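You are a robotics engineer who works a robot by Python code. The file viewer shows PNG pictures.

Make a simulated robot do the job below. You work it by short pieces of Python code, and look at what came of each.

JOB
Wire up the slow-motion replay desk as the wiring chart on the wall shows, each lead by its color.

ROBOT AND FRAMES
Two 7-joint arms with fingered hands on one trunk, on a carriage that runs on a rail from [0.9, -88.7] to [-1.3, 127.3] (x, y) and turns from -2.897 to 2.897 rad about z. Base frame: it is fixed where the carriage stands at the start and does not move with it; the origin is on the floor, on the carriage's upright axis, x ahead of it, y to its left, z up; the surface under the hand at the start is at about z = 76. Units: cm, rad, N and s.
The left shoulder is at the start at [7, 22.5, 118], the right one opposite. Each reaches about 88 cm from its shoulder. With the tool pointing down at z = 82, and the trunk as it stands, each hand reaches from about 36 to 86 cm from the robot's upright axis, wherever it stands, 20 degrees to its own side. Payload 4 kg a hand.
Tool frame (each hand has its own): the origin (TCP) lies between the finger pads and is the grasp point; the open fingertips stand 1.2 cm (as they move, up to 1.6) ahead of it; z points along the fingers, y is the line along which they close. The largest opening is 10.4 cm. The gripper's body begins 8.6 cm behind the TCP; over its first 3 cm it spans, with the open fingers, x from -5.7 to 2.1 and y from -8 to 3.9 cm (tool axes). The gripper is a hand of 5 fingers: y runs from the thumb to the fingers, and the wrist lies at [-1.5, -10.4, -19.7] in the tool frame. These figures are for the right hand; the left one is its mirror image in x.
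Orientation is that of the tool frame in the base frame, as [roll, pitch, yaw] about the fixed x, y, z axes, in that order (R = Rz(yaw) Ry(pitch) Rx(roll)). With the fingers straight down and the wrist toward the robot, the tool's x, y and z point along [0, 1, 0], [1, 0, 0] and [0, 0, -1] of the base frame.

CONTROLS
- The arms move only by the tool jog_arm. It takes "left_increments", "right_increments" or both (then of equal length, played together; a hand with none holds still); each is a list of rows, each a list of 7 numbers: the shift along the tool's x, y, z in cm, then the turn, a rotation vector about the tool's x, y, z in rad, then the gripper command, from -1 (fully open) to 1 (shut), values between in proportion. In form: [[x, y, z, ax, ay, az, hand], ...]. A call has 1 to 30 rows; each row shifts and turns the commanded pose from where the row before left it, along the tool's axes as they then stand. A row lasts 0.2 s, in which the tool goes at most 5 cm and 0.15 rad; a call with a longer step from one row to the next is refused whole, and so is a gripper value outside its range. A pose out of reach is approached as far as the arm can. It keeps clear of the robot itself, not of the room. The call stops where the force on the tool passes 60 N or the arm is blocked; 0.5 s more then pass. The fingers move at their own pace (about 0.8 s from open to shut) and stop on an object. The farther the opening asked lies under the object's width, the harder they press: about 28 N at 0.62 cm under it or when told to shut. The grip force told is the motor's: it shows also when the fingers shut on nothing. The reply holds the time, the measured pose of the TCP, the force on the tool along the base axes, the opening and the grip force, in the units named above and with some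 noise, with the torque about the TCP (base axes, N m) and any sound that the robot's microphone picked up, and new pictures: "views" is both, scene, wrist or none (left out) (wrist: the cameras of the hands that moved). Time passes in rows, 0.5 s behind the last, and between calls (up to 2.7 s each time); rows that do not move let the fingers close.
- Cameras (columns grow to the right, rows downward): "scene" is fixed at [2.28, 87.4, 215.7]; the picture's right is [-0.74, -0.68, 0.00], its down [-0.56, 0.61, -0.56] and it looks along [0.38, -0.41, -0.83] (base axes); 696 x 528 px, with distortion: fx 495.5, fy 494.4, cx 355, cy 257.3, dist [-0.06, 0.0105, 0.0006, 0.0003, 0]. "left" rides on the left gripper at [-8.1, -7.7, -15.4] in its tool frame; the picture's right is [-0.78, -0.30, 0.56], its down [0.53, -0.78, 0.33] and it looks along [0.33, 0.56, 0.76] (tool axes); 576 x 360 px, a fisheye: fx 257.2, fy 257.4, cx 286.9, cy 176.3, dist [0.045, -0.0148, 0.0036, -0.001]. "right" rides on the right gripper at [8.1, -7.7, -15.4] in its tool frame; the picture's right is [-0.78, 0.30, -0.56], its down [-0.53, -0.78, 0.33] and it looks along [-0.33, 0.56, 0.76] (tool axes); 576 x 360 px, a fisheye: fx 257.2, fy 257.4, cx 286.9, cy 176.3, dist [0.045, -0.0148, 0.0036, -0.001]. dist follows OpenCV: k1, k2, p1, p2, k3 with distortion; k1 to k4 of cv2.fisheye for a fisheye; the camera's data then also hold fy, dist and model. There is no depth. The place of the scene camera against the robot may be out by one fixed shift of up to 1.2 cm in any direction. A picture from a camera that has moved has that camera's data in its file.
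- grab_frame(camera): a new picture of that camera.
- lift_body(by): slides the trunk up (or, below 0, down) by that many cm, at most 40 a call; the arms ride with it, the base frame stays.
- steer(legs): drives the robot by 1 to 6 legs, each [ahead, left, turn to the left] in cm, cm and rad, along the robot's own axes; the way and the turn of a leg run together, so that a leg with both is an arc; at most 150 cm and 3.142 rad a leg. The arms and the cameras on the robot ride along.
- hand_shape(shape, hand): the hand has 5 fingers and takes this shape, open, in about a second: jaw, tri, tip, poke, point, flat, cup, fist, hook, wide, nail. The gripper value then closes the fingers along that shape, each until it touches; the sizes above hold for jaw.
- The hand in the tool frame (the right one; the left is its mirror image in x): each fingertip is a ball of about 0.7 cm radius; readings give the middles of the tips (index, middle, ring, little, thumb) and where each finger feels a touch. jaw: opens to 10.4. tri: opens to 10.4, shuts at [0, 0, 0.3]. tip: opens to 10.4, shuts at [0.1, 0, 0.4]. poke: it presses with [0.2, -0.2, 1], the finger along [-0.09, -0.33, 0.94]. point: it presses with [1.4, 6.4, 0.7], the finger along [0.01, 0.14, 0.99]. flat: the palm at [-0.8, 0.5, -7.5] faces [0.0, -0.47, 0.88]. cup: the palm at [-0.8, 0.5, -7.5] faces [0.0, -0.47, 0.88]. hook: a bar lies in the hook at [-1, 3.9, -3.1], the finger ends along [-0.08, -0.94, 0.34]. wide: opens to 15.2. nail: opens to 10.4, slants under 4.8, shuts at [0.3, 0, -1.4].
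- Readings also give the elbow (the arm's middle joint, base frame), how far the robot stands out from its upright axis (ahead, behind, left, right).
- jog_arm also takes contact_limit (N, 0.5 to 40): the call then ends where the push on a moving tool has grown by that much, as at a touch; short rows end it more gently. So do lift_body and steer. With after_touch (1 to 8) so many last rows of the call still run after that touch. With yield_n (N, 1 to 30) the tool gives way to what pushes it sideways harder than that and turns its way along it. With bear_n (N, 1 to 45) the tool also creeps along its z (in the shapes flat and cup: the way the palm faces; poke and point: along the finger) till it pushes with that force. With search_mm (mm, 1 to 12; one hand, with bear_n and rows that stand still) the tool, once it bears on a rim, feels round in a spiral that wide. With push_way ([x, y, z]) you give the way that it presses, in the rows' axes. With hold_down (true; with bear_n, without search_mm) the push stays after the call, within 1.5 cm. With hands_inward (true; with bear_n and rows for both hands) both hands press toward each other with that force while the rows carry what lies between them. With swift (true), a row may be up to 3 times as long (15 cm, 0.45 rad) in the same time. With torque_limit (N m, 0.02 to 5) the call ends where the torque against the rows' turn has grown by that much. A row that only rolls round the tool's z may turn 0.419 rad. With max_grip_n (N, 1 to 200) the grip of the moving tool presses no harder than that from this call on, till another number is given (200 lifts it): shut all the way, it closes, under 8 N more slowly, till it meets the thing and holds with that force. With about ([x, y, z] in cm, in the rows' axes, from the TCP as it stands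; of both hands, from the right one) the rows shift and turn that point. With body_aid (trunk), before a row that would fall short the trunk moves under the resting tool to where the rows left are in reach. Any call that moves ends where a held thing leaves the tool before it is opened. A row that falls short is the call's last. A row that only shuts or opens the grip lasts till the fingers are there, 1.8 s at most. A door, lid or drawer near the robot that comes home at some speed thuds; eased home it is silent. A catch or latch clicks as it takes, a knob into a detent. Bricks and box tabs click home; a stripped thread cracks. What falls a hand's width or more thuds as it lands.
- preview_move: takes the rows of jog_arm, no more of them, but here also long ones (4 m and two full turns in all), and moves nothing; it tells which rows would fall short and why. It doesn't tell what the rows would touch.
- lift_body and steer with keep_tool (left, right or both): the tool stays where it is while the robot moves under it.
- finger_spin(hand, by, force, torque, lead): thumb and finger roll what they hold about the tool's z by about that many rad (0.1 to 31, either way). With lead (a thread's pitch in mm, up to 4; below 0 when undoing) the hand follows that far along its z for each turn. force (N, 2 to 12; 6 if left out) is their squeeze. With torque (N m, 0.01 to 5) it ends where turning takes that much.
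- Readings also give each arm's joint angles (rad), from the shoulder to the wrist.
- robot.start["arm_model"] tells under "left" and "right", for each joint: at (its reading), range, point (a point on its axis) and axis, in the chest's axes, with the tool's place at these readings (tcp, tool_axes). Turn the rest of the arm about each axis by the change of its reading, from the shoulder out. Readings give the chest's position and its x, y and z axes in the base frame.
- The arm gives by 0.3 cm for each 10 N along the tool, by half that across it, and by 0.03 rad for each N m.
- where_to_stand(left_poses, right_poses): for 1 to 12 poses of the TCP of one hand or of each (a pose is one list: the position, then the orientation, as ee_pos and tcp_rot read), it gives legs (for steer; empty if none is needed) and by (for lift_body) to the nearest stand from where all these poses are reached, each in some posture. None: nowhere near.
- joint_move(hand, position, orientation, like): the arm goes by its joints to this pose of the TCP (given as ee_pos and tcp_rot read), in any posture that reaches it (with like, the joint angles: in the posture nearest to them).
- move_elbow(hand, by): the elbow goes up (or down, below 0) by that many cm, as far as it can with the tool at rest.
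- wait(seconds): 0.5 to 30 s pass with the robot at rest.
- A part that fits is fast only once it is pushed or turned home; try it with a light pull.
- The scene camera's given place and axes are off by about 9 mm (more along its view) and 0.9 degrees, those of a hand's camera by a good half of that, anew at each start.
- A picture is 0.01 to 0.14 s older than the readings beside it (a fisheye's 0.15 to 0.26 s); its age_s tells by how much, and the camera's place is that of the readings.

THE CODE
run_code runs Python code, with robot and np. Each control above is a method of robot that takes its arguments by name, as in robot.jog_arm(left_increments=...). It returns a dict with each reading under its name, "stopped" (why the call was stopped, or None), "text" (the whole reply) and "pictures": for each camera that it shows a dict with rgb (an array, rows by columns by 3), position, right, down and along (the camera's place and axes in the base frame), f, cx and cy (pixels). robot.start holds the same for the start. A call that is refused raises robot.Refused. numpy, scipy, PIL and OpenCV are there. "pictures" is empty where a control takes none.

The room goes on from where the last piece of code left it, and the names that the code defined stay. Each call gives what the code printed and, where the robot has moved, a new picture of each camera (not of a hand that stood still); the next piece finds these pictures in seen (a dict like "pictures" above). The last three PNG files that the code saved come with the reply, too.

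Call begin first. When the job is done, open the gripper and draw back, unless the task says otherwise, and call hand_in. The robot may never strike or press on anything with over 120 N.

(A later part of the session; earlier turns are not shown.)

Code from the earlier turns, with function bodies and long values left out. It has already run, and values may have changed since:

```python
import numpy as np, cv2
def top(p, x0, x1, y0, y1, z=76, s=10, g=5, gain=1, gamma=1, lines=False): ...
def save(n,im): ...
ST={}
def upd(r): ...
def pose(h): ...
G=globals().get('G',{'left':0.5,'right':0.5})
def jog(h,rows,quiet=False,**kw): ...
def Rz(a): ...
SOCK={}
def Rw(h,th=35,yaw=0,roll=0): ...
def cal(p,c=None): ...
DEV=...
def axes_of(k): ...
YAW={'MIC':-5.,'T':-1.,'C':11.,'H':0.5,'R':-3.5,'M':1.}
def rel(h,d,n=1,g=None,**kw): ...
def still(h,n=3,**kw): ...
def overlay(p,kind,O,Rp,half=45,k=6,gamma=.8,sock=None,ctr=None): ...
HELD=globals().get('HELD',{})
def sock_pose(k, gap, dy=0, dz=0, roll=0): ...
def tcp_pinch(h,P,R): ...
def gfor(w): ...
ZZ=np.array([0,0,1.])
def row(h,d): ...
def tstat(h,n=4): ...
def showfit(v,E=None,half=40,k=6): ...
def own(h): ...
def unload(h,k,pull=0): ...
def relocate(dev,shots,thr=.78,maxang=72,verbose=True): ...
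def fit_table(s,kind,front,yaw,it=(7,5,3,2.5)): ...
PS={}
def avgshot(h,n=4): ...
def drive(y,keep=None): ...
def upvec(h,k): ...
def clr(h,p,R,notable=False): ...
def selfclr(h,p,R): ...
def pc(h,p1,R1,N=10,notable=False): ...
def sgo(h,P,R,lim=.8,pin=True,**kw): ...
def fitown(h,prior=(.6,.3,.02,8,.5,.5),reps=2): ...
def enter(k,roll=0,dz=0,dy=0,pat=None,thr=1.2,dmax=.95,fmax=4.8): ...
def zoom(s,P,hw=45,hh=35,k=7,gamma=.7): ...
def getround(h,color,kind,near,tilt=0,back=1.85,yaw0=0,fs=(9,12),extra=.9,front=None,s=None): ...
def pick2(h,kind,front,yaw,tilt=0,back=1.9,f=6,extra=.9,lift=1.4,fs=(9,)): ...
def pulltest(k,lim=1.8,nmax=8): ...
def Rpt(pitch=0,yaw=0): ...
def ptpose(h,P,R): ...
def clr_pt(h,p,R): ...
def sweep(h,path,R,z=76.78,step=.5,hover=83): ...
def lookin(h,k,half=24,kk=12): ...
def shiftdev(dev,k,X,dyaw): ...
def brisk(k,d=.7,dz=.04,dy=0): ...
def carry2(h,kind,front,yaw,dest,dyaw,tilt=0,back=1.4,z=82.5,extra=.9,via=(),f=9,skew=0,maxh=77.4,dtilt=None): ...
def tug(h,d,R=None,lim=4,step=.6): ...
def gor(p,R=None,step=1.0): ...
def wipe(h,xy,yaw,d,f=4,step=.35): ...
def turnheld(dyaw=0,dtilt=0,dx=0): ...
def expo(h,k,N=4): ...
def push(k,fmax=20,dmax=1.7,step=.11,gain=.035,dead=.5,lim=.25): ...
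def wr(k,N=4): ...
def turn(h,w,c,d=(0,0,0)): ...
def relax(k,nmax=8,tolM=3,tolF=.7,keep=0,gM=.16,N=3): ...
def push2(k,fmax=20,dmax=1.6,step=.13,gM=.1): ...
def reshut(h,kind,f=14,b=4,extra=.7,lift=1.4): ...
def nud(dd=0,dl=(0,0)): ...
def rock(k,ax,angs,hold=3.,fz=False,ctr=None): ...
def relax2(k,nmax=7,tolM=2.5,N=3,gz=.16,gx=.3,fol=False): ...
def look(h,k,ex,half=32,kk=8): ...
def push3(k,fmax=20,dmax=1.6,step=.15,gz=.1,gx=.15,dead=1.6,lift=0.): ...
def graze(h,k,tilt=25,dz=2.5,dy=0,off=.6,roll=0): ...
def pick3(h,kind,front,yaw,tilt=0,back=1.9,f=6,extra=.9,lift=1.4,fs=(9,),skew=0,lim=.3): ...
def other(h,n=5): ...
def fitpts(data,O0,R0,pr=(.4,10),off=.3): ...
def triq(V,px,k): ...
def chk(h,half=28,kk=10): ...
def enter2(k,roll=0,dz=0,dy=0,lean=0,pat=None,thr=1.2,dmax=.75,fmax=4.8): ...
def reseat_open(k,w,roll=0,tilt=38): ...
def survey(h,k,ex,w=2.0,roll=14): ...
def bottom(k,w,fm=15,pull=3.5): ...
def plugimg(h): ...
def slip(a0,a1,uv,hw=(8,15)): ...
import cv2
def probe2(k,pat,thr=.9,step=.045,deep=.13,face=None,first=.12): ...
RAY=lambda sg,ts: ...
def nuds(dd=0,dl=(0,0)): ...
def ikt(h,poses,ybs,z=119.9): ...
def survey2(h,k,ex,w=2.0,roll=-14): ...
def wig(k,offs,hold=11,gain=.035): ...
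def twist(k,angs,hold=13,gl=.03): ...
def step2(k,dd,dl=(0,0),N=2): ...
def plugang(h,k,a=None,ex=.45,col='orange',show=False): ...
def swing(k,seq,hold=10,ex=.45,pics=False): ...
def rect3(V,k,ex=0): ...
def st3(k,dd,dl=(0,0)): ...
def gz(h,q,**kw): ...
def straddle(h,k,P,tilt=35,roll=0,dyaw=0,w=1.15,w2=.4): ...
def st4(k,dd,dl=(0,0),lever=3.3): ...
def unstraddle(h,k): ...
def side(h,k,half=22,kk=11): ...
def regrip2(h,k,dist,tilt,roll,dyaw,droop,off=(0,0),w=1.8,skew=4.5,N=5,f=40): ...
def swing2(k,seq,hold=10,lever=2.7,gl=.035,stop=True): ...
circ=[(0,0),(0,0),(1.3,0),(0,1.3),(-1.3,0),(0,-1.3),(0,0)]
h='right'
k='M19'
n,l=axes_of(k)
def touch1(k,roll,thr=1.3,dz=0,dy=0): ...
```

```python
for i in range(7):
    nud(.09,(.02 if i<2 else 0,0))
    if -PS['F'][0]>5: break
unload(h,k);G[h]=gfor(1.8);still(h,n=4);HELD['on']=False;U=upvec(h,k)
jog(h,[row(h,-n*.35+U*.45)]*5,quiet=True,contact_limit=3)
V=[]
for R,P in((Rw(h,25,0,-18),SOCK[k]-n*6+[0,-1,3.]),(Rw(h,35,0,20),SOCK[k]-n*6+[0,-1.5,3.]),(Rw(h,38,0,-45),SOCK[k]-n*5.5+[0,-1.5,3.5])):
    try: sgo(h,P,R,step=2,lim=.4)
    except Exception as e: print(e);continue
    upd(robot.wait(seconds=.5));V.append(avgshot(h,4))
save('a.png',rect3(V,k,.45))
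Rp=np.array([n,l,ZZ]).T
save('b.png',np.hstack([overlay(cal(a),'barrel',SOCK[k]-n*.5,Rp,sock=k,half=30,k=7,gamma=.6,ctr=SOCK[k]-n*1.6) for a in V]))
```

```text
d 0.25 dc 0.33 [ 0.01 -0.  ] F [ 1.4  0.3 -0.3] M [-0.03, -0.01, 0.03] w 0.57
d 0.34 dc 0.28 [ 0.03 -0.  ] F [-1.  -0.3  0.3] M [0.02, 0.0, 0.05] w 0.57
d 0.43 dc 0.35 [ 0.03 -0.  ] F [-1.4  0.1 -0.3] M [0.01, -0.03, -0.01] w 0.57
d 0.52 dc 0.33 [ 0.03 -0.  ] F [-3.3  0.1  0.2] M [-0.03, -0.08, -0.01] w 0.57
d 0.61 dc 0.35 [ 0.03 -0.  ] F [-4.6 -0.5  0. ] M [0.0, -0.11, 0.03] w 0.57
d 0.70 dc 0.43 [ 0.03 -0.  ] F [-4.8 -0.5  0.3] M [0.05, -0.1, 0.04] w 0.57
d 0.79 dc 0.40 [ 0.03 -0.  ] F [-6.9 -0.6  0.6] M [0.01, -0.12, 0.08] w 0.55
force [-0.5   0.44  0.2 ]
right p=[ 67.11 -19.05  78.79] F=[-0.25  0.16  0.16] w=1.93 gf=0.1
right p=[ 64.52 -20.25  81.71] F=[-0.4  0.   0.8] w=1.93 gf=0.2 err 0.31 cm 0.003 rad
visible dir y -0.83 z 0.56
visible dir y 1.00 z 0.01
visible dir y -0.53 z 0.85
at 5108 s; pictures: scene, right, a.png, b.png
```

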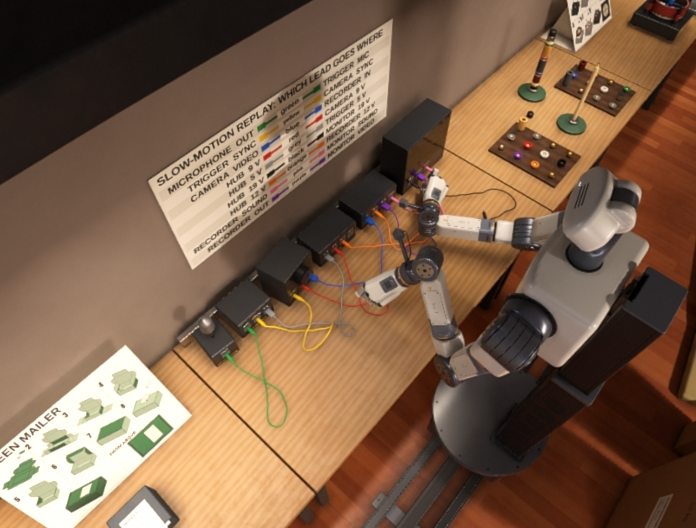

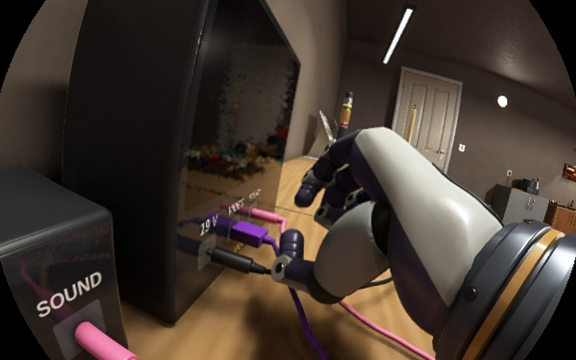

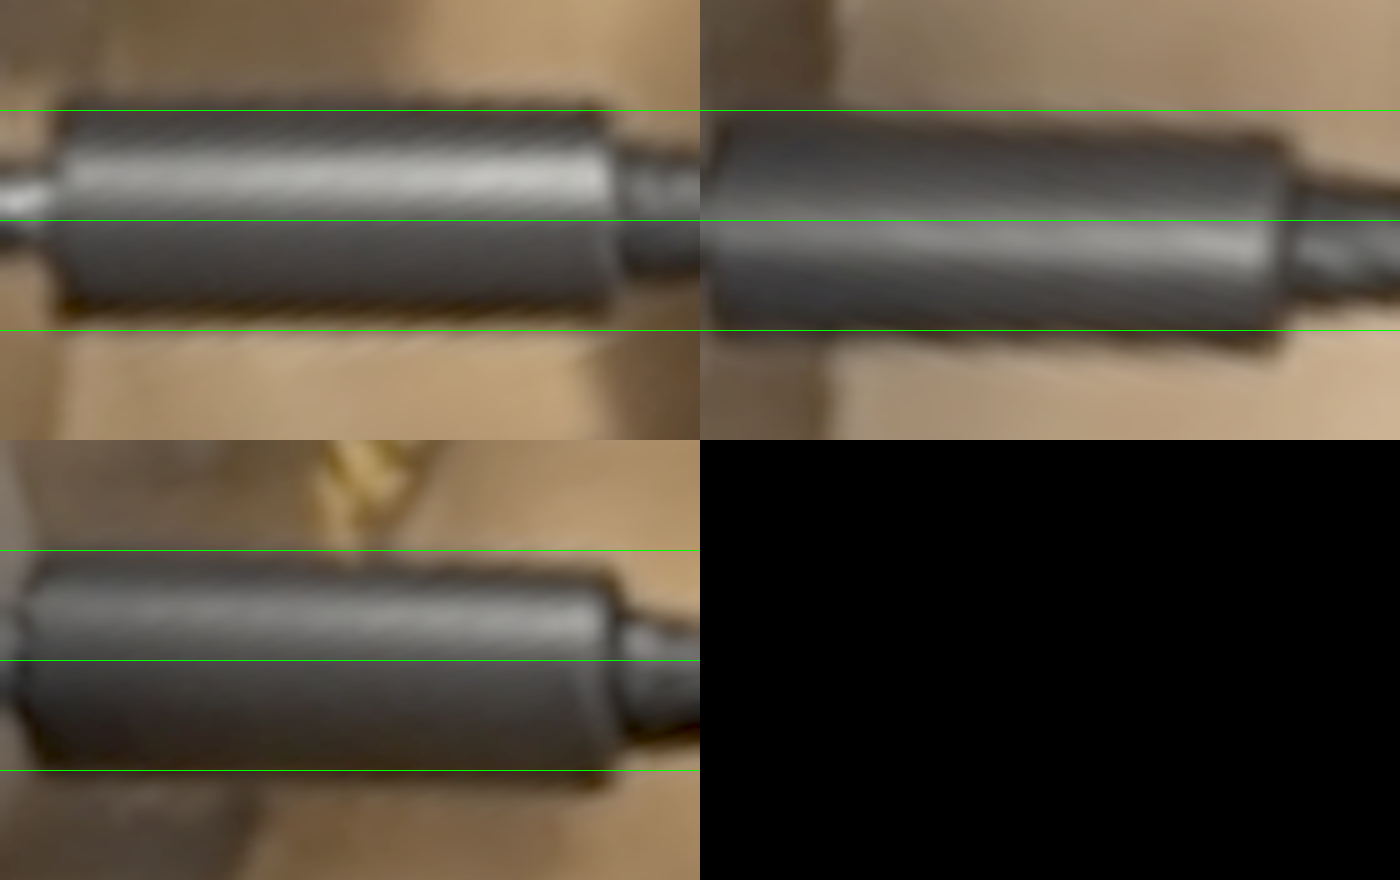

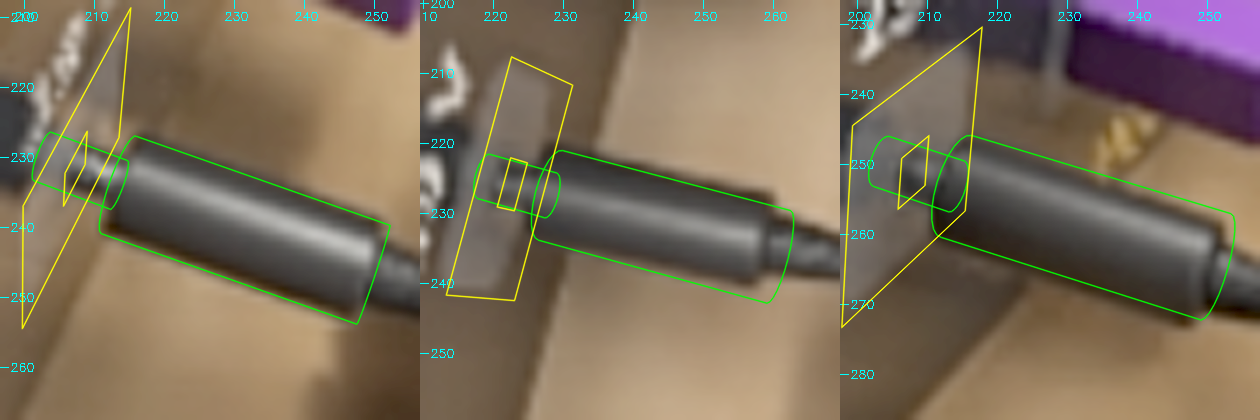

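```python
sgo(h,SOCK[k]-n*5+[0,-.5,3],Rw(h,36,0,-14),step=2)
regrip2(h,k,2.6,35,-14,2,3,off=(-.02,-.08));tstat(h,3)
if ST[h+'_grip_force']>20 and ST[h+'_gripper_width']>.25:
    swing2(k,[(0,0),(-1,1.5),(-2,3),(-2,3)],hold=5);tstat(h,2)
    swing2(k,circ,hold=9.5)
    if not PS['snap']: swing2(k,circ,hold=12.5)
save('a.png',np.hstack([plugang(h,k)[0],cv2.resize(look(h,k,0),(440,440))]))
```

```text
target [ 67.26 -18.66  79.75] [(1.12, 'plug', 6), (1.54, 'M', 2)]
right p=[ 67.98 -18.94  78.52] F=[-0.64  0.01  0.48] w=0.43 gf=27.7 | right_touch: [[0.45, 0.35, -1.1], -, -, -, [0.37, -0.76, -1.18]]
touch [ 0.36  0.42 -1.12  0.43 -0.7  -1.25] w,gf [ 0.43 27.77] tips [ 0.39  0.77 -1.29  0.18 -1.28 -1.52] others []
[0. 0.] d 0.12 dc -0.03 [0.   0.02] F [-3.4  0.1  0.4] Ms [-0.  3.  1.] w 0.43
[-1.   1.5] d 0.18 dc -0.04 [0.   0.02] F [-4.8 -0.  -0.6] Ms [ 2. -1.  3.] w 0.43
[-2.  3.] d 0.19 dc -0.03 [0.   0.02] F [-4.8  0.3 -0.3] Ms [-1. -2.  0.] w 0.43
[-2.  3.] d 0.19 dc -0.02 [0.   0.02] F [-4.7  0.3 -0.5] Ms [2. 3. 1.] w 0.43
touch [ 0.43  0.4  -1.19  0.39 -0.7  -1.25] w,gf [ 0.43 27.75] tips [ 0.39  0.77 -1.29  0.18 -1.28 -1.52] others []
[0. 0.] d 0.31 dc -0.04 [0.   0.02] F [-7.7 -0.2  0. ] Ms [1. 2. 2.] w 0.43
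[0. 0.] d 0.38 dc -0.01 [0.   0.02] F [-8.6 -0.1 -0.3] Ms [ 0. -1.  2.] w 0.43
[1.3 0. ] d 0.41 dc 0.01 [0.   0.02] F [-8.9 -0.1 -0.4] Ms [-0.  2. -1.] w 0.43
[0.  1.3] d 0.43 dc -0.01 [0.   0.02] F [-9.7  0.2 -0.5] Ms [-0. -3. -1.] w 0.43
[-1.3  0. ] d 0.42 dc 0.03 [0.   0.02] F [-8.7 -0.1 -0.3] Ms [-2.  3. -1.] w 0.43
[ 0.  -1.3] d 0.45 dc 0.08 [0.   0.02] F [-8.2 -0.   0.2] Ms [-2.  1. -2.] w 0.43
[0. 0.] d 0.50 dc 0.11 [0.   0.02] F [-8.5  1.6 -0.9] Ms [-0. -1. -0.] w 0.43
[0. 0.] d 0.62 dc 0.09 [0.04 0.  ] F [-11.6   0.3  -0.3] Ms [-2.  1.  0.] w 0.45
[0. 0.] d 0.65 dc 0.10 [0.04 0.  ] F [-12.    0.9  -1.3] Ms [-1. -2. -3.] w 0.45
[1.3 0. ] d 0.67 dc 0.14 [ 0.05 -0.03] F [-11.6   0.5   0.2] Ms [2. 2. 1.] w 0.46
[0.  1.3] d 0.70 dc 0.18 [ 0.05 -0.03] F [-11.4   1.5  -0.8] Ms [-0.  1.  1.] w 0.45
[-1.3  0. ] d 0.74 dc 0.20 [ 0.09 -0.04] F [-11.8  -0.3   0. ] Ms [-0.  3.  0.] w 0.46
[ 0.  -1.3] d 0.76 dc 0.24 [ 0.09 -0.04] F [-11.6  -0.   -0.2] Ms [ 3.  4. -3.] w 0.46
[0. 0.] d 0.79 dc 0.26 [ 0.09 -0.04] F [-11.7   0.6  -0.9] Ms [-1.  3. -2.] w 0.46
at 5149 s; pictures: scene, right, a.png
```

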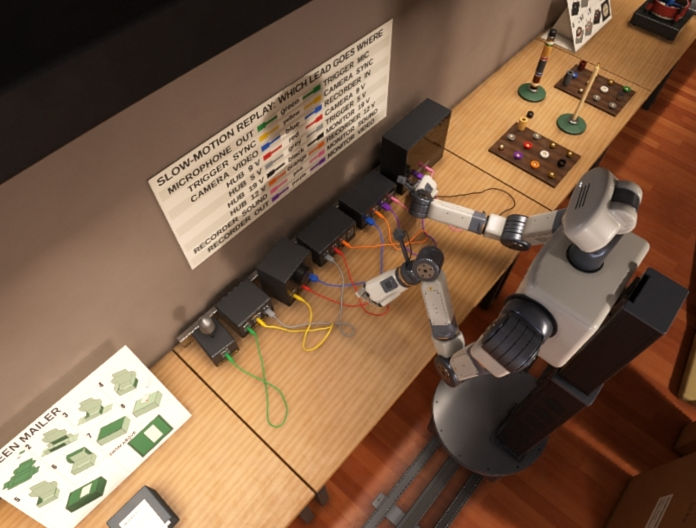

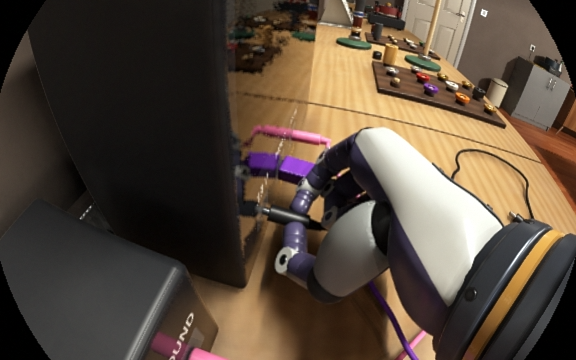

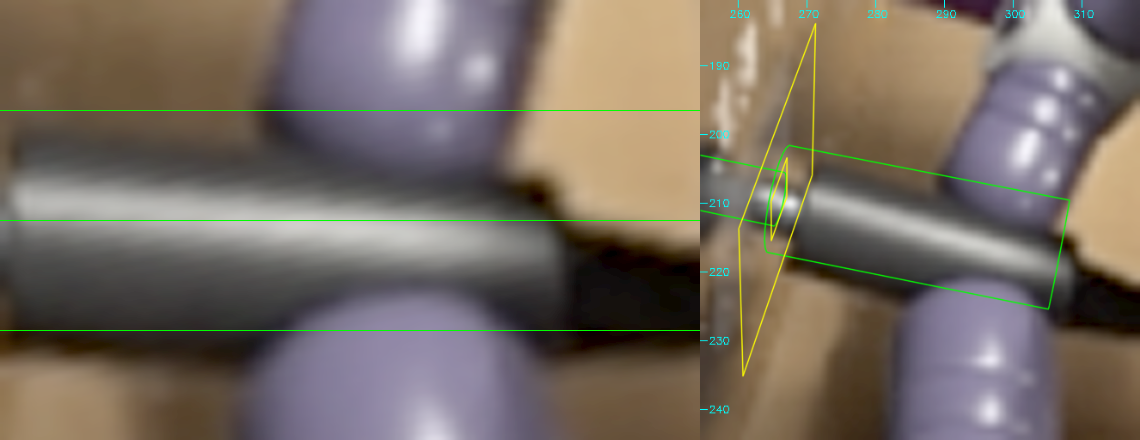

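```python
L=[]
swing2(k,[(0,0),(0,0)],hold=6)
for a_ in((0,2),(0,2),(1,1),(1,1)):
    swing2(k,[a_],hold=6.5);L.append(plugang(h,k)[0])
save('a.png',np.vstack([np.hstack(L[:2]),np.hstack(L[2:])]));tstat(h,2)
```

```text
[0. 0.] d 0.69 dc 0.28 [ 0.09 -0.05] F [-9.2  0.  -0.1] Ms [-1.  2. -0.] w 0.45
[0. 0.] d 0.59 dc 0.25 [ 0.09 -0.05] F [-7.6  0.8 -1.5] Ms [ 1. -0. -2.] w 0.45
[0. 2.] d 0.56 dc 0.23 [ 0.1  -0.08] F [-7.1  1.  -0.7] Ms [2. 1. 1.] w 0.45
[0. 2.] d 0.54 dc 0.22 [ 0.12 -0.09] F [-6.9  0.6 -0.4] Ms [-1. -0. -3.] w 0.45
[1. 1.] d 0.52 dc 0.21 [ 0.12 -0.09] F [-6.9  0.4 -0.6] Ms [ 1. -1.  1.] w 0.46
[1. 1.] d 0.51 dc 0.29 [ 0.12 -0.1 ] F [-4.8  0.4 -0.3] Ms [2. 1. 0.] w 0.46
touch [ 0.49  0.42 -1.25  0.4  -0.68 -1.3 ] w,gf [ 0.46 28.15] tips [ 0.44  0.83 -1.35  0.27 -1.2  -1.49] others []
at 5158 s; pictures: scene, right, a.png
```

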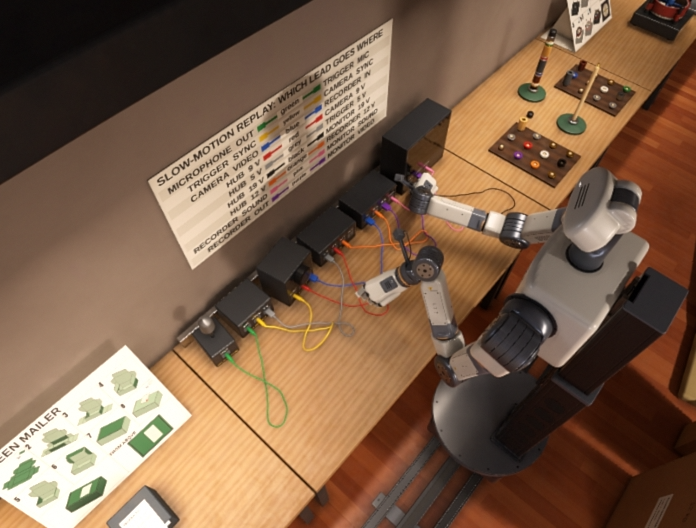

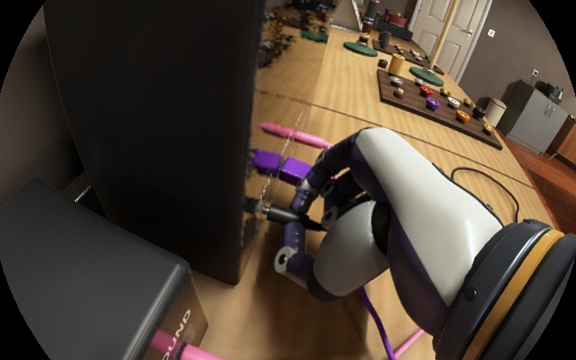

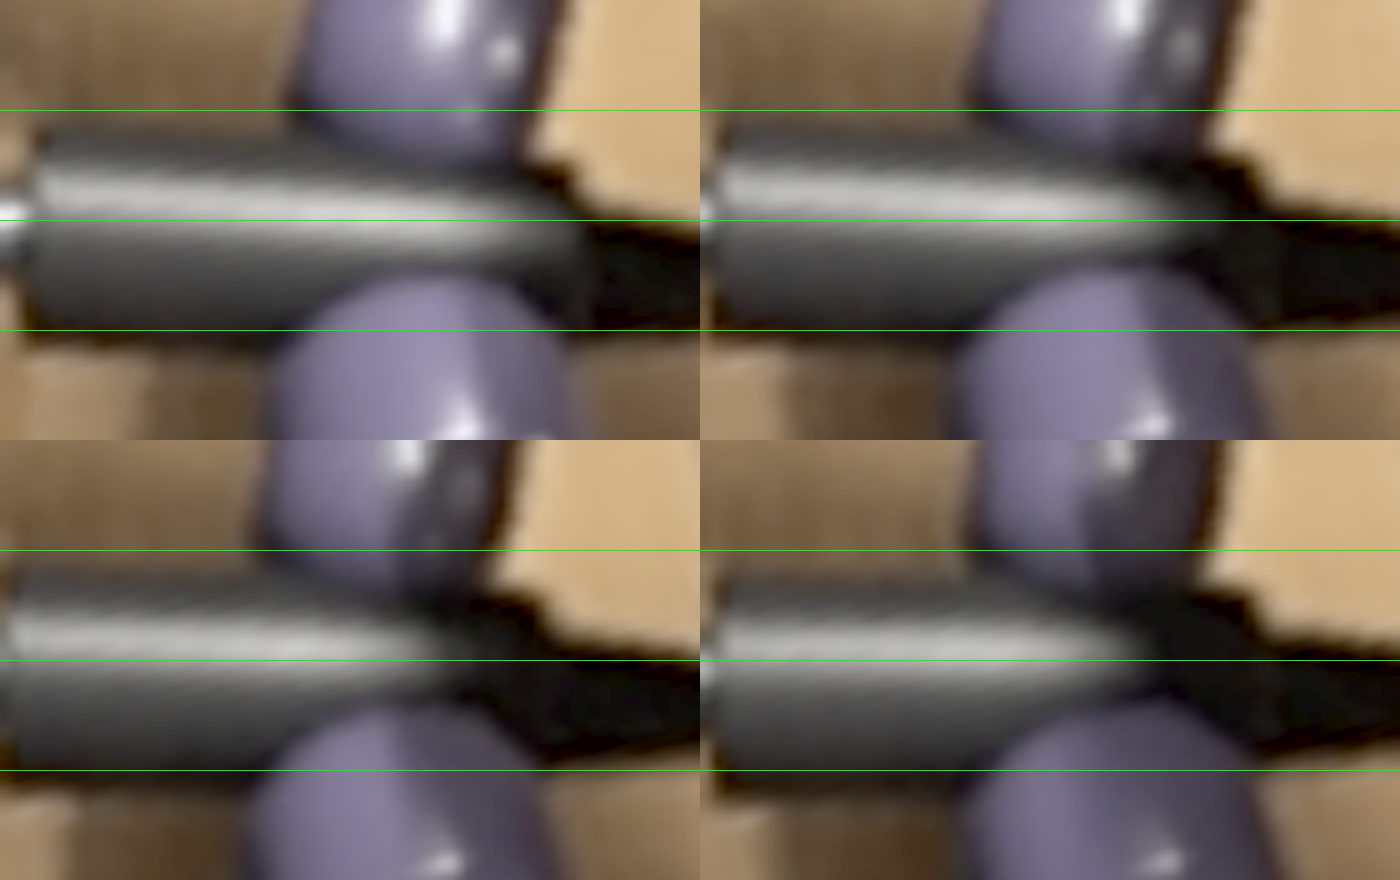

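```python
swing2(k,[(0,.5)]+[(x,y+.5) for x,y in circ],hold=10.5)
save('a.png',np.hstack([plugang(h,k)[0],cv2.resize(look(h,k,0),(440,440))]));print(clr(h,*pose(h)))
```

```text
[0.  0.5] d 0.63 dc 0.26 [ 0.12 -0.1 ] F [-8.2 -0.3 -0.5] Ms [1. 0. 1.] w 0.46
[0.  0.5] d 0.71 dc 0.27 [ 0.12 -0.1 ] F [-9.8  0.7 -0.8] Ms [-1.  0. -1.] w 0.46
[0.  0.5] d 0.74 dc 0.34 [ 0.13 -0.11] F [-8.6  0.1 -0. ] Ms [-1. -1. -2.] w 0.46
[1.3 0.5] d 0.80 dc 0.35 [ 0.13 -0.11] F [-9.9 -0.1 -0.5] Ms [ 1.  0. -1.] w 0.46
[0.  1.8] d 0.82 dc 0.38 [ 0.13 -0.11] F [-9.8 -0.3 -0.2] Ms [ 1. -0. -2.] w 0.46
[-1.3  0.5] d 0.85 dc 0.38 [ 0.13 -0.11] F [-10.3  -0.2   0. ] Ms [-3.  3.  0.] w 0.46
[ 0.  -0.8] d 0.85 dc 0.44 [ 0.13 -0.11] F [-9.1 -0.8 -0.3] Ms [-2.  0.  2.] w 0.46
[0.  0.5] d 0.90 dc 0.36 [ 0.12 -0.11] F [-11.9   0.    0.7] Ms [-2.  4. -2.] w 0.41
[(1.06, 'M', 2), (1.33, 'plug', 6)]
at 5171 s; pictures: scene, a.png
```

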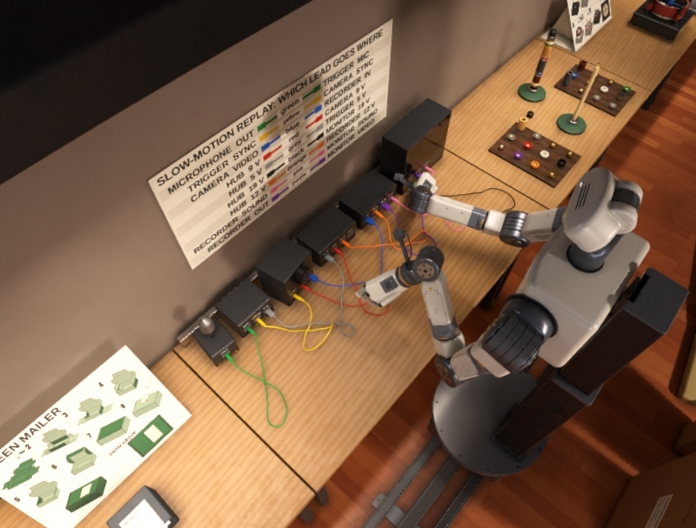

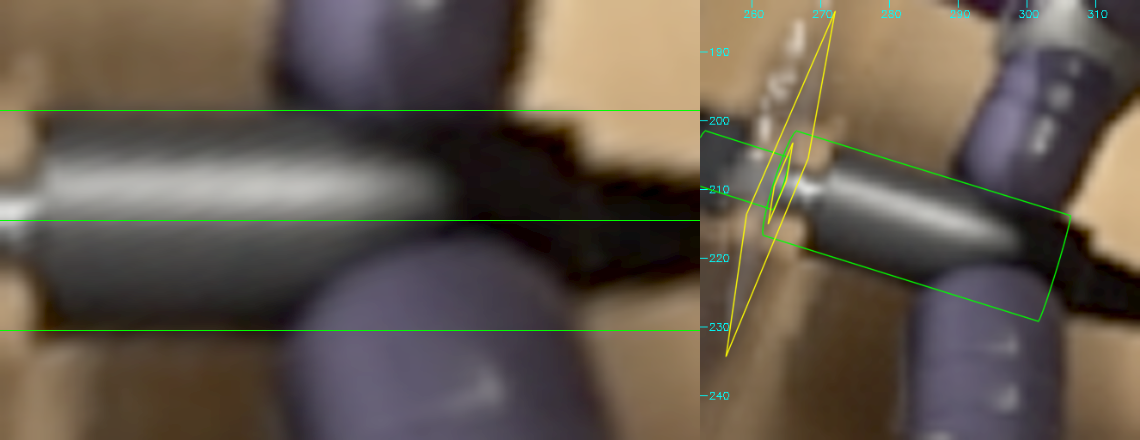

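```python
ts=[-1.2,-2.4,-3.6,-4.8,-6,-4,-2,0,1.5,3,4.5,3,1.5,0]
cur=swing2(k,[(-.63*t,.78*t) for t in ts],hold=11.5)
print(cur);save('a.png',np.hstack([plugang(h,k)[0],cv2.resize(look(h,k,0),(440,440))]));print(clr(h,*pose(h)));tstat(h,2)
```

```text
[ 0.76 -0.94] d 0.89 dc 0.40 [ 0.12 -0.1 ] F [-10.6   0.5  -0.1] Ms [ 1.  2. -3.] w 0.41
[ 1.51 -1.87] d 0.92 dc 0.43 [ 0.12 -0.1 ] F [-10.6   0.9   1.1] Ms [ 3.  5. -6.] w 0.44
[ 2.27 -2.81] d 0.95 dc 0.39 [ 0.13 -0.08] F [-12.2   0.4  -0.6] Ms [ 1.  4. -4.] w 0.44
[ 3.02 -3.74] d 0.92 dc 0.45 [ 0.13 -0.08] F [-10.3   0.8   1.2] Ms [-1.  8. -8.] w 0.45
[ 3.78 -4.68] d 0.96 dc 0.36 [ 0.14 -0.06] F [-13.4   0.8   2.2] Ms [-1.  9. -7.] w 0.52
[ 2.52 -3.12] d 0.90 dc 0.34 [ 0.15 -0.02] F [-12.3   1.1  -0.4] Ms [ 1.  4. -4.] w 0.52
[ 1.26 -1.56] d 0.87 dc 0.42 [ 0.17 -0.02] F [-9.9 -0.3 -0.9] Ms [-1.  2. -3.] w 0.51
[-0.  0.] d 0.93 dc 0.53 [ 0.17 -0.03] F [-8.8  0.1 -1.3] Ms [ 0.  0. -0.] w 0.5
['heard: snap']
[-0.95  1.17] d 1.02 dc 0.61 [ 0.17 -0.06] F [-9.1 -0.1 -0.6] Ms [-0. -1. -1.] w 0.5
[-0.95  1.17]
[(0.81, 'M', 2), (1.51, 'plug', 6)]
touch [ 0.52  0.43 -1.23  0.33 -0.66 -1.27] w,gf [ 0.5 27.9] tips [ 0.33  0.8  -1.48  0.19 -1.1  -1.44] others []
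at 5185 s; pictures: scene, a.png
```

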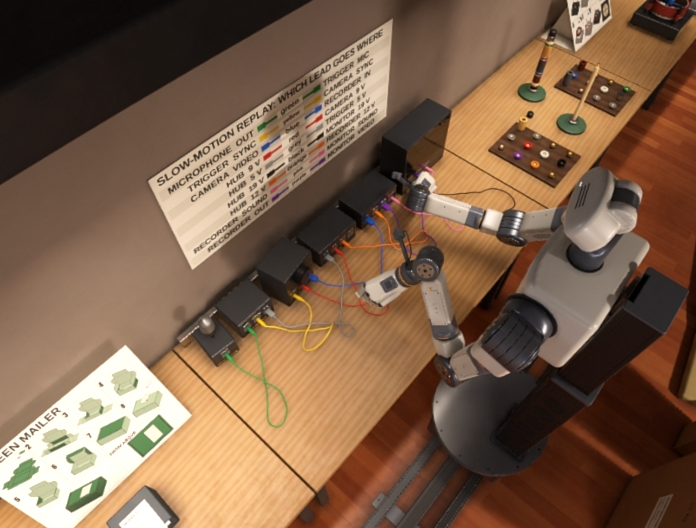

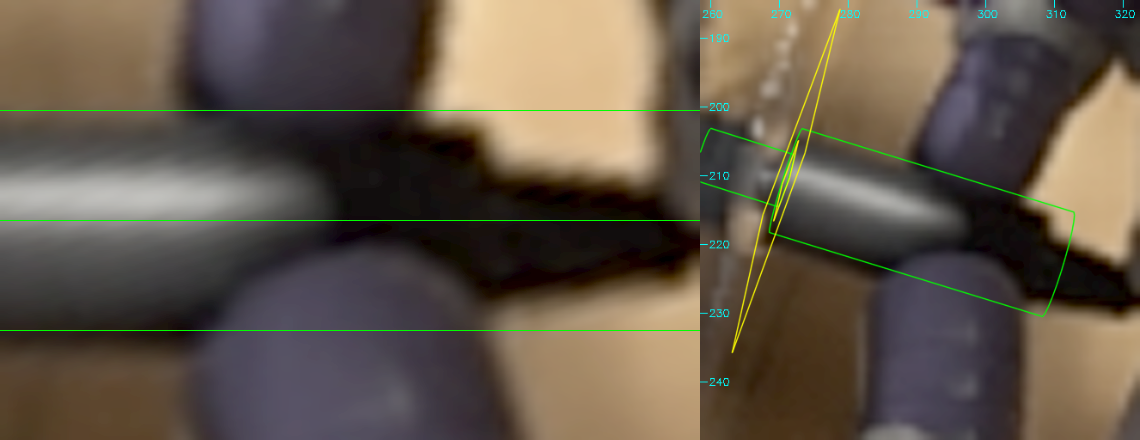

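```python
bottom(k,1.8,fm=14)
L=[]
for q,dy in(('M19',-1),('MVID',1),('MSND',3)):
    try: L.append(gz(h,q,tilt=28,dz=3.4,dy=dy,off=1.2 if q=='M19' else 3.5,roll=-5))
    except Exception as e: print(q,e)
save('a.png',np.hstack(L))
```

```text
d 0.12 [0. 0.] F [-8.7 -0.3 -0.9] M [-0.  1. -0.] w 0.5
d 0.24 [0. 0.] F [-12.3   0.6  -1.8] M [ 1.  5. -1.] w 0.5
d 0.36 [0. 0.] F [-12.7   0.6  -0.5] M [ 0.  3. -0.] w 0.49
d 0.48 [0. 0.] F [-13.1   0.8  -0. ] M [-2.  1. -2.] w 0.5
d 0.60 [0. 0.] F [-13.5   1.7   0.8] M [-3.  2. -1.] w 0.5
d 0.72 [0. 0.] F [-13.8   2.    0.5] M [-0.  1. -1.] w 0.47
force [-0.08  0.77 -0.3 ]
force [ 3.53  0.01 -0.03]
force [ 0.45 -0.78  0.44]
at 5210 s; pictures: scene, right, a.png
```

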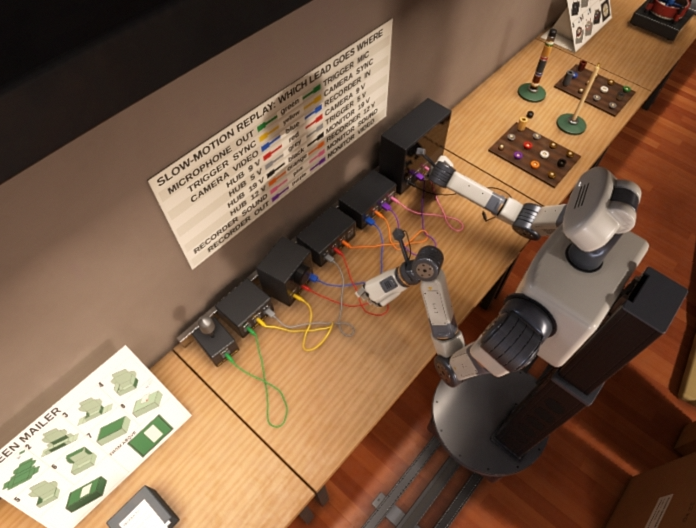

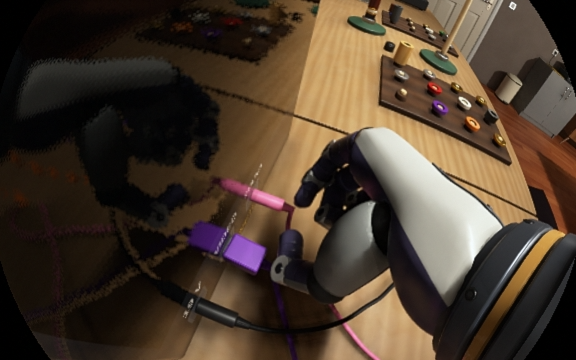

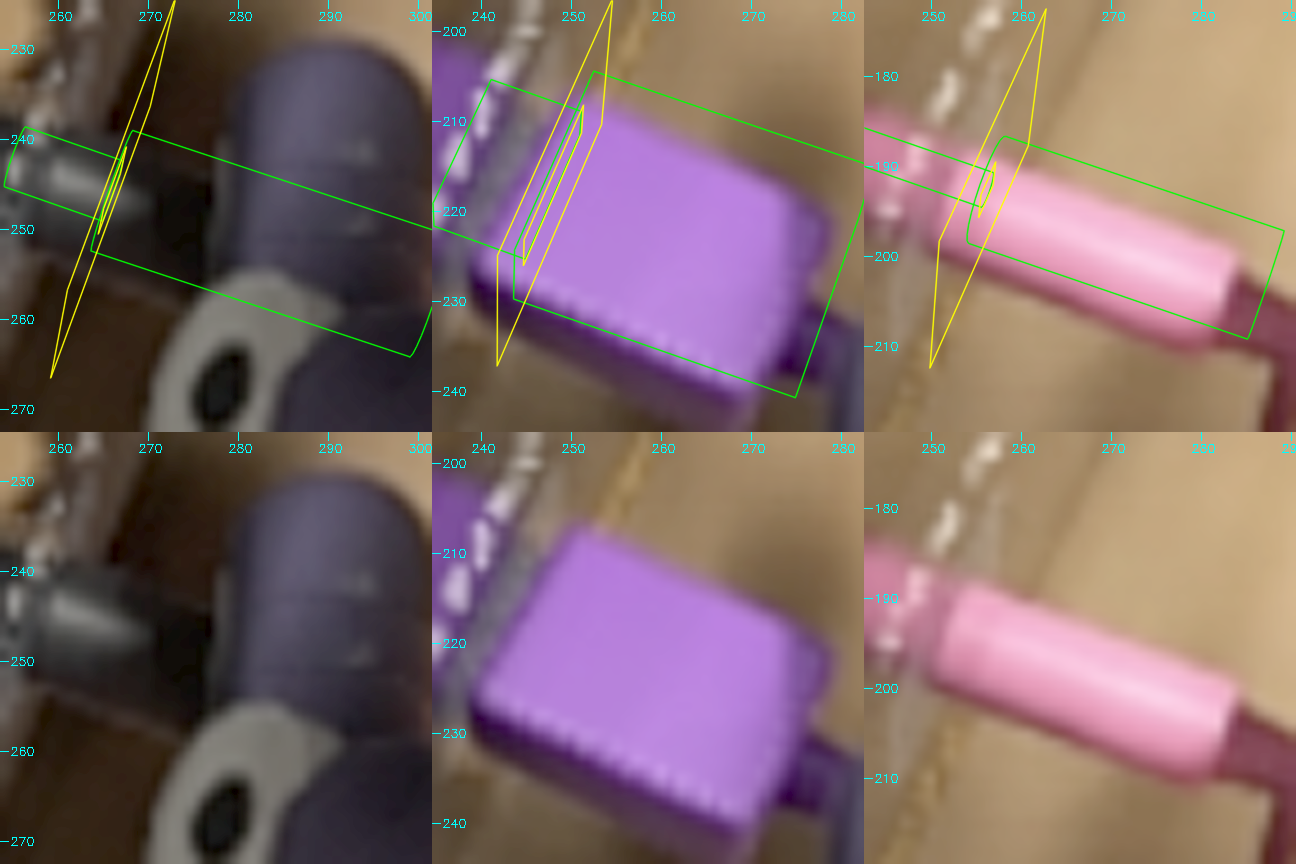

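```python
shiftdev('M','M19',SOCK['M19']+[.62,.15,0],-2.3);print({q:SOCK[q] for q in DEV['M']},YAW['M'])
rel(h,[-2,0,1],n=2,quiet=True)
sgo(h,[63,-27,84.5],Rw(h,36,0,8),step=2);upd(robot.wait(seconds=.5));a=avgshot(h,5)
sgo(h,[65,-23,84.5],Rw(h,25,0,-20),step=2);upd(robot.wait(seconds=.5));b=avgshot(h,5);print(cal(b)['position'])
save('a.png',np.vstack([top(cal(v),65,73,-32,-15,z=80.3,s=70,g=1,gamma=.6) for v in(a,b)]))
```

```text
{'M19': array([ 70.47, -18.3 ,  79.97]), 'MVID': array([ 70.47, -23.34,  79.91]), 'MSND': array([ 70.52, -28.35,  79.88])} 0.0
[ 66.27 -10.61  96.88]
at 5214 s; pictures: scene, right, a.png
```

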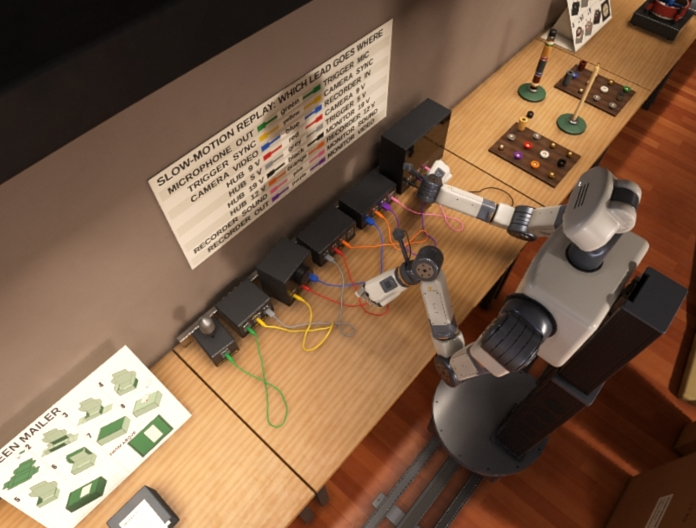

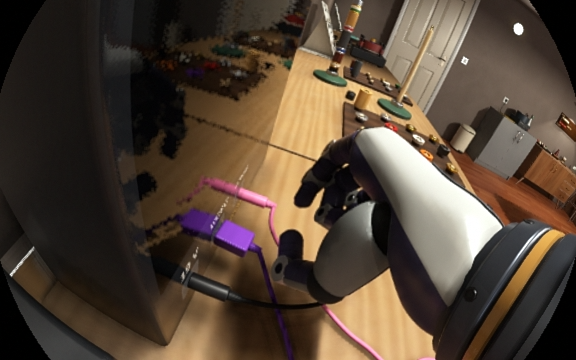

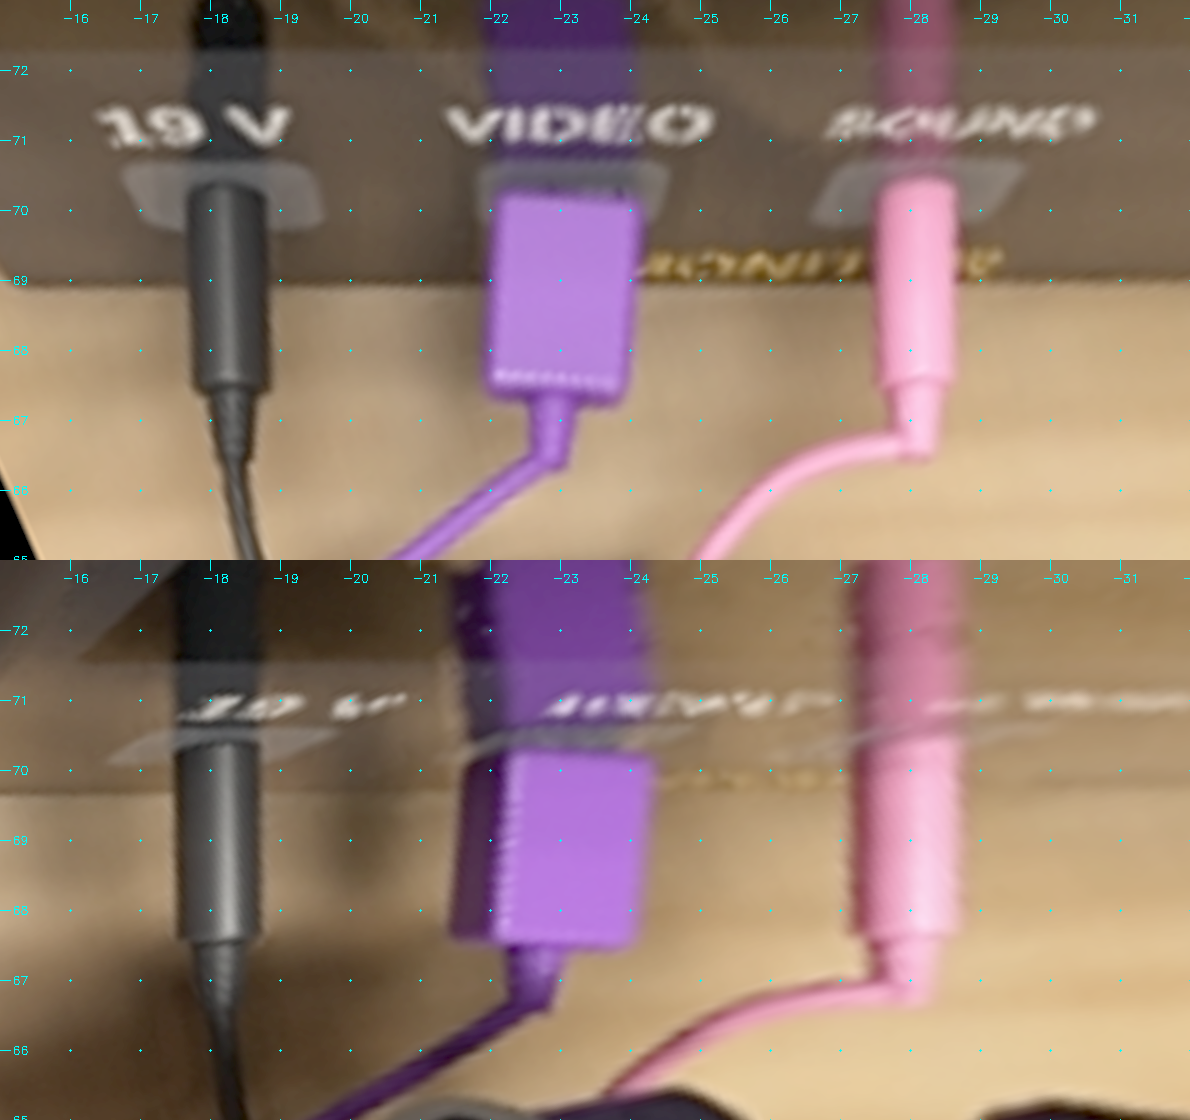

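```python
shiftdev('M','M19',SOCK['M19']+[-.03,.17,0],0)
rel(h,[-6,0,5],n=3,quiet=True)
sgo(h,[44,-36,92],Rw(h,8,35),step=3);upd(robot.wait(seconds=.5));a=avgshot(h,3)
sgo(h,[46,-16,95],Rw(h,8,40),step=3);upd(robot.wait(seconds=.5));b=avgshot(h,3)
save('a.png',top(cal(a),22,72,-50,-8,z=76.55,s=19,g=5,gamma=.7))
save('b.png',top(cal(b),32,72,-25,22,z=76.8,s=21,g=5,gamma=.7))
```

```text
right p=[ 43.9  -36.33  90.14] F=[ 0.1 -0.3  0.1] w=1.82 gf=0.0 err 0.44 cm 0.011 rad
at 5221 s; pictures: scene, right, a.png, b.png
```

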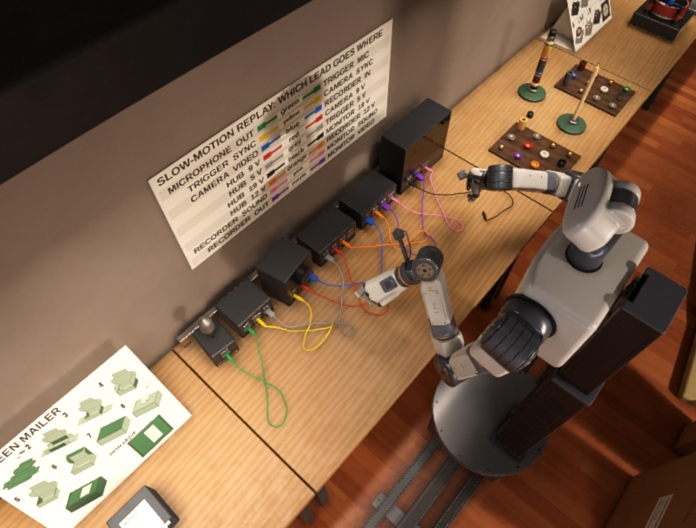

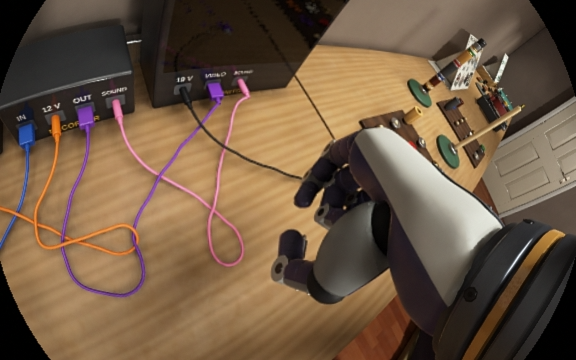

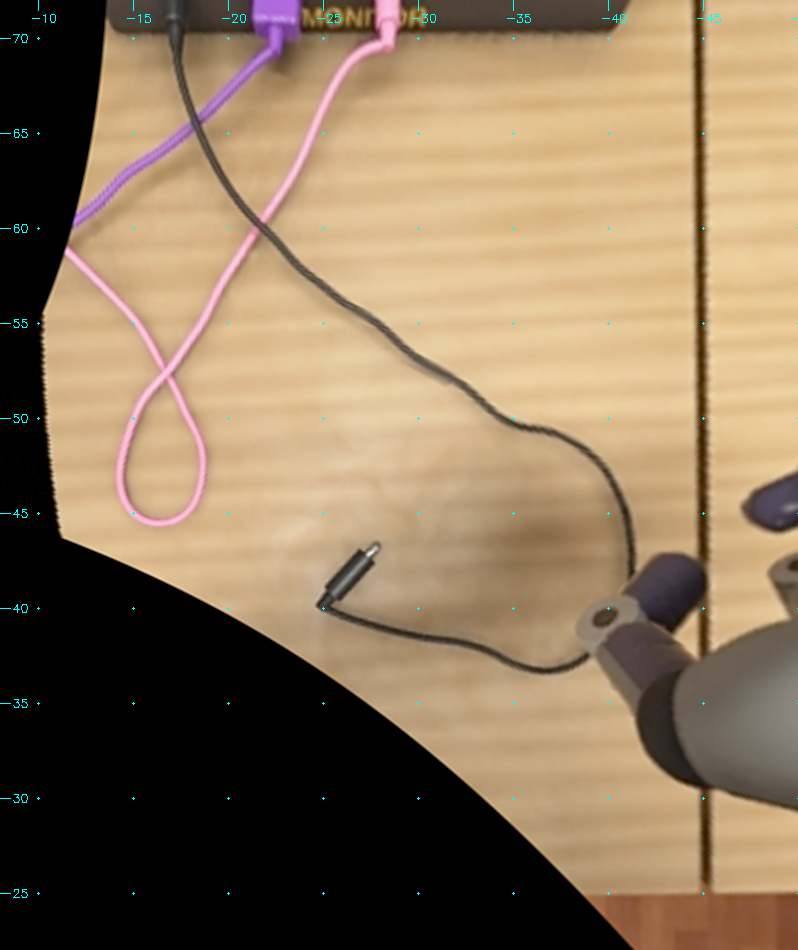

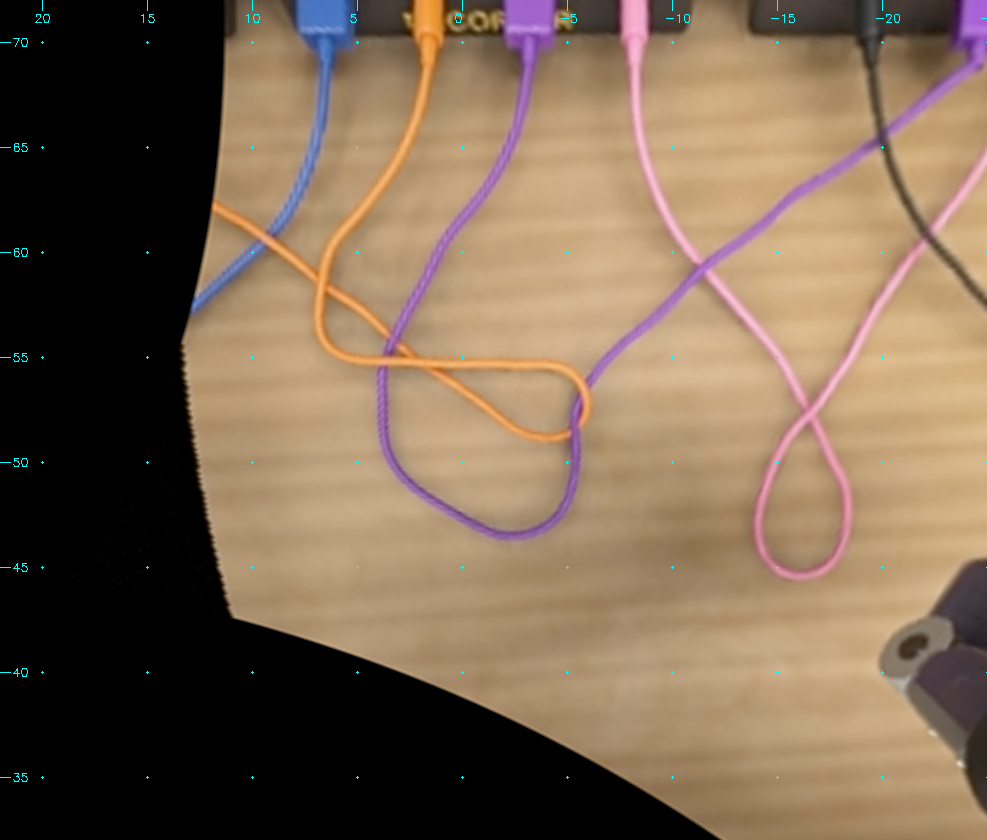

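```python
k='H19';n,l=axes_of(k)
ikt(h,[([41.4,-26.1,76.7],Rw(h,4,-45)),([41.4,-26.1,84],Rw(h,4,-45)),([50,-8,86],Rw(h,4,-20,15)),([61,13.8,82],Rw(h,4,-3,34)),([67.8,13.8,80],Rw(h,4,-3,34)),([67.8,13.8,80],Rw(h,32,-3,34))],(20,28,35,42,50))
for tilt in(0,4,8):
    print(tilt,[(roll,clr(h,tcp_pinch(h,SOCK[k]-n*2.2,Rw(h,tilt,-3,roll)),Rw(h,tilt,-3,roll))) for roll in(28,34)])
```

```text
right 20 ['0.0/0.16', '0.0/0.11', '0.0/0.03', '0.0/0.36', '0.0/0.50', '0.0/0.27']
right 28 ['0.0/0.25', '0.0/0.20', '0.0/0.28', '0.0/0.44', '0.0/0.51', '0.0/0.36']
right 35 ['0.0/0.22', '0.0/0.27', '0.0/0.34', '0.0/0.50', '0.0/0.54', '0.0/0.44']
right 42 ['0.0/0.31', '0.0/0.35', '0.0/0.42', '0.0/0.56', '0.0/0.58', '0.0/0.52']
right 50 ['0.0/0.54', '0.0/0.43', '0.0/0.50', '0.0/0.62', '0.0/0.62', '0.0/0.64']
0 [(28, [(0.55, 'H', 3), (0.56, 'plug', 2)]), (34, [(0.58, 'H', 3), (0.92, 'plug', 2)])]
4 [(28, [(0.56, 'plug', 2), (0.73, 'H', 3)]), (34, [(0.76, 'H', 3), (0.92, 'plug', 2)])]
8 [(28, [(0.55, 'plug', 2), (0.91, 'H', 3)]), (34, [(0.91, 'plug', 2), (0.93, 'H', 3)])]
at 5221 s; pictures: none, as the robot has not moved
```

```python
drive(42)
V=[]
for P,R in(([57,9,85],Rw(h,25,30,-10)),([61,11,84.5],Rw(h,35,10,10)),([64,12.5,83.5],Rw(h,38,0,30)),([63,12,84],Rw(h,40,20,-20))):
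    sgo(h,P,R,step=3);upd(robot.wait(seconds=.5));V.append(avgshot(h,4))
relocate('H',V)
save('a.png',np.hstack([overlay(cal(v),None,SOCK[k],None,sock=k,half=20,k=8,gamma=.6,ctr=SOCK[k]) for v in V]))
save('c.png',top(cal(V[2]),60,74,8,30,z=80,s=50,g=1,gamma=.6))
rel(h,[-8,0,4],n=3,quiet=True);G[h]=gfor(1.9)
sgo(h,[46,-15,88],Rw(h,10,-20),step=4)
sgo(h,[38.5,-26,82],Rw(h,4,-45),step=3);upd(robot.wait(seconds=.5));a=avgshot(h,4)
O,yw,E=fit_table(a,'barrel',(42.8,-27.3),-41,it=(4,3,2.5))
save('b.png',top(cal(a),36,46,-33,-21,z=76.55,s=70,g=1,gamma=.6))
```

```text
chest [-0.47, 42.65, 120.06] None
H 4 obs, moved [0.11 0.03 0.11] rms 0.21
{'H5': array([70.23, 25.86, 80.  ]), 'H9': array([70.28, 21.86, 79.99]), 'H12': array([70.35, 17.84, 79.98]), 'H19': array([70.36, 13.86, 80.  ])} yaw 0.7
right p=[ 38.26 -26.27  80.5 ] F=[-0.5  0.2  0.1] w=1.82 gf=0.0 err 0.31 cm 0.004 rad
on table: front [ 42.78 -27.35] yaw -42.6 n 65
at 5238 s; pictures: scene, right, left, a.png, c.png, b.png
```

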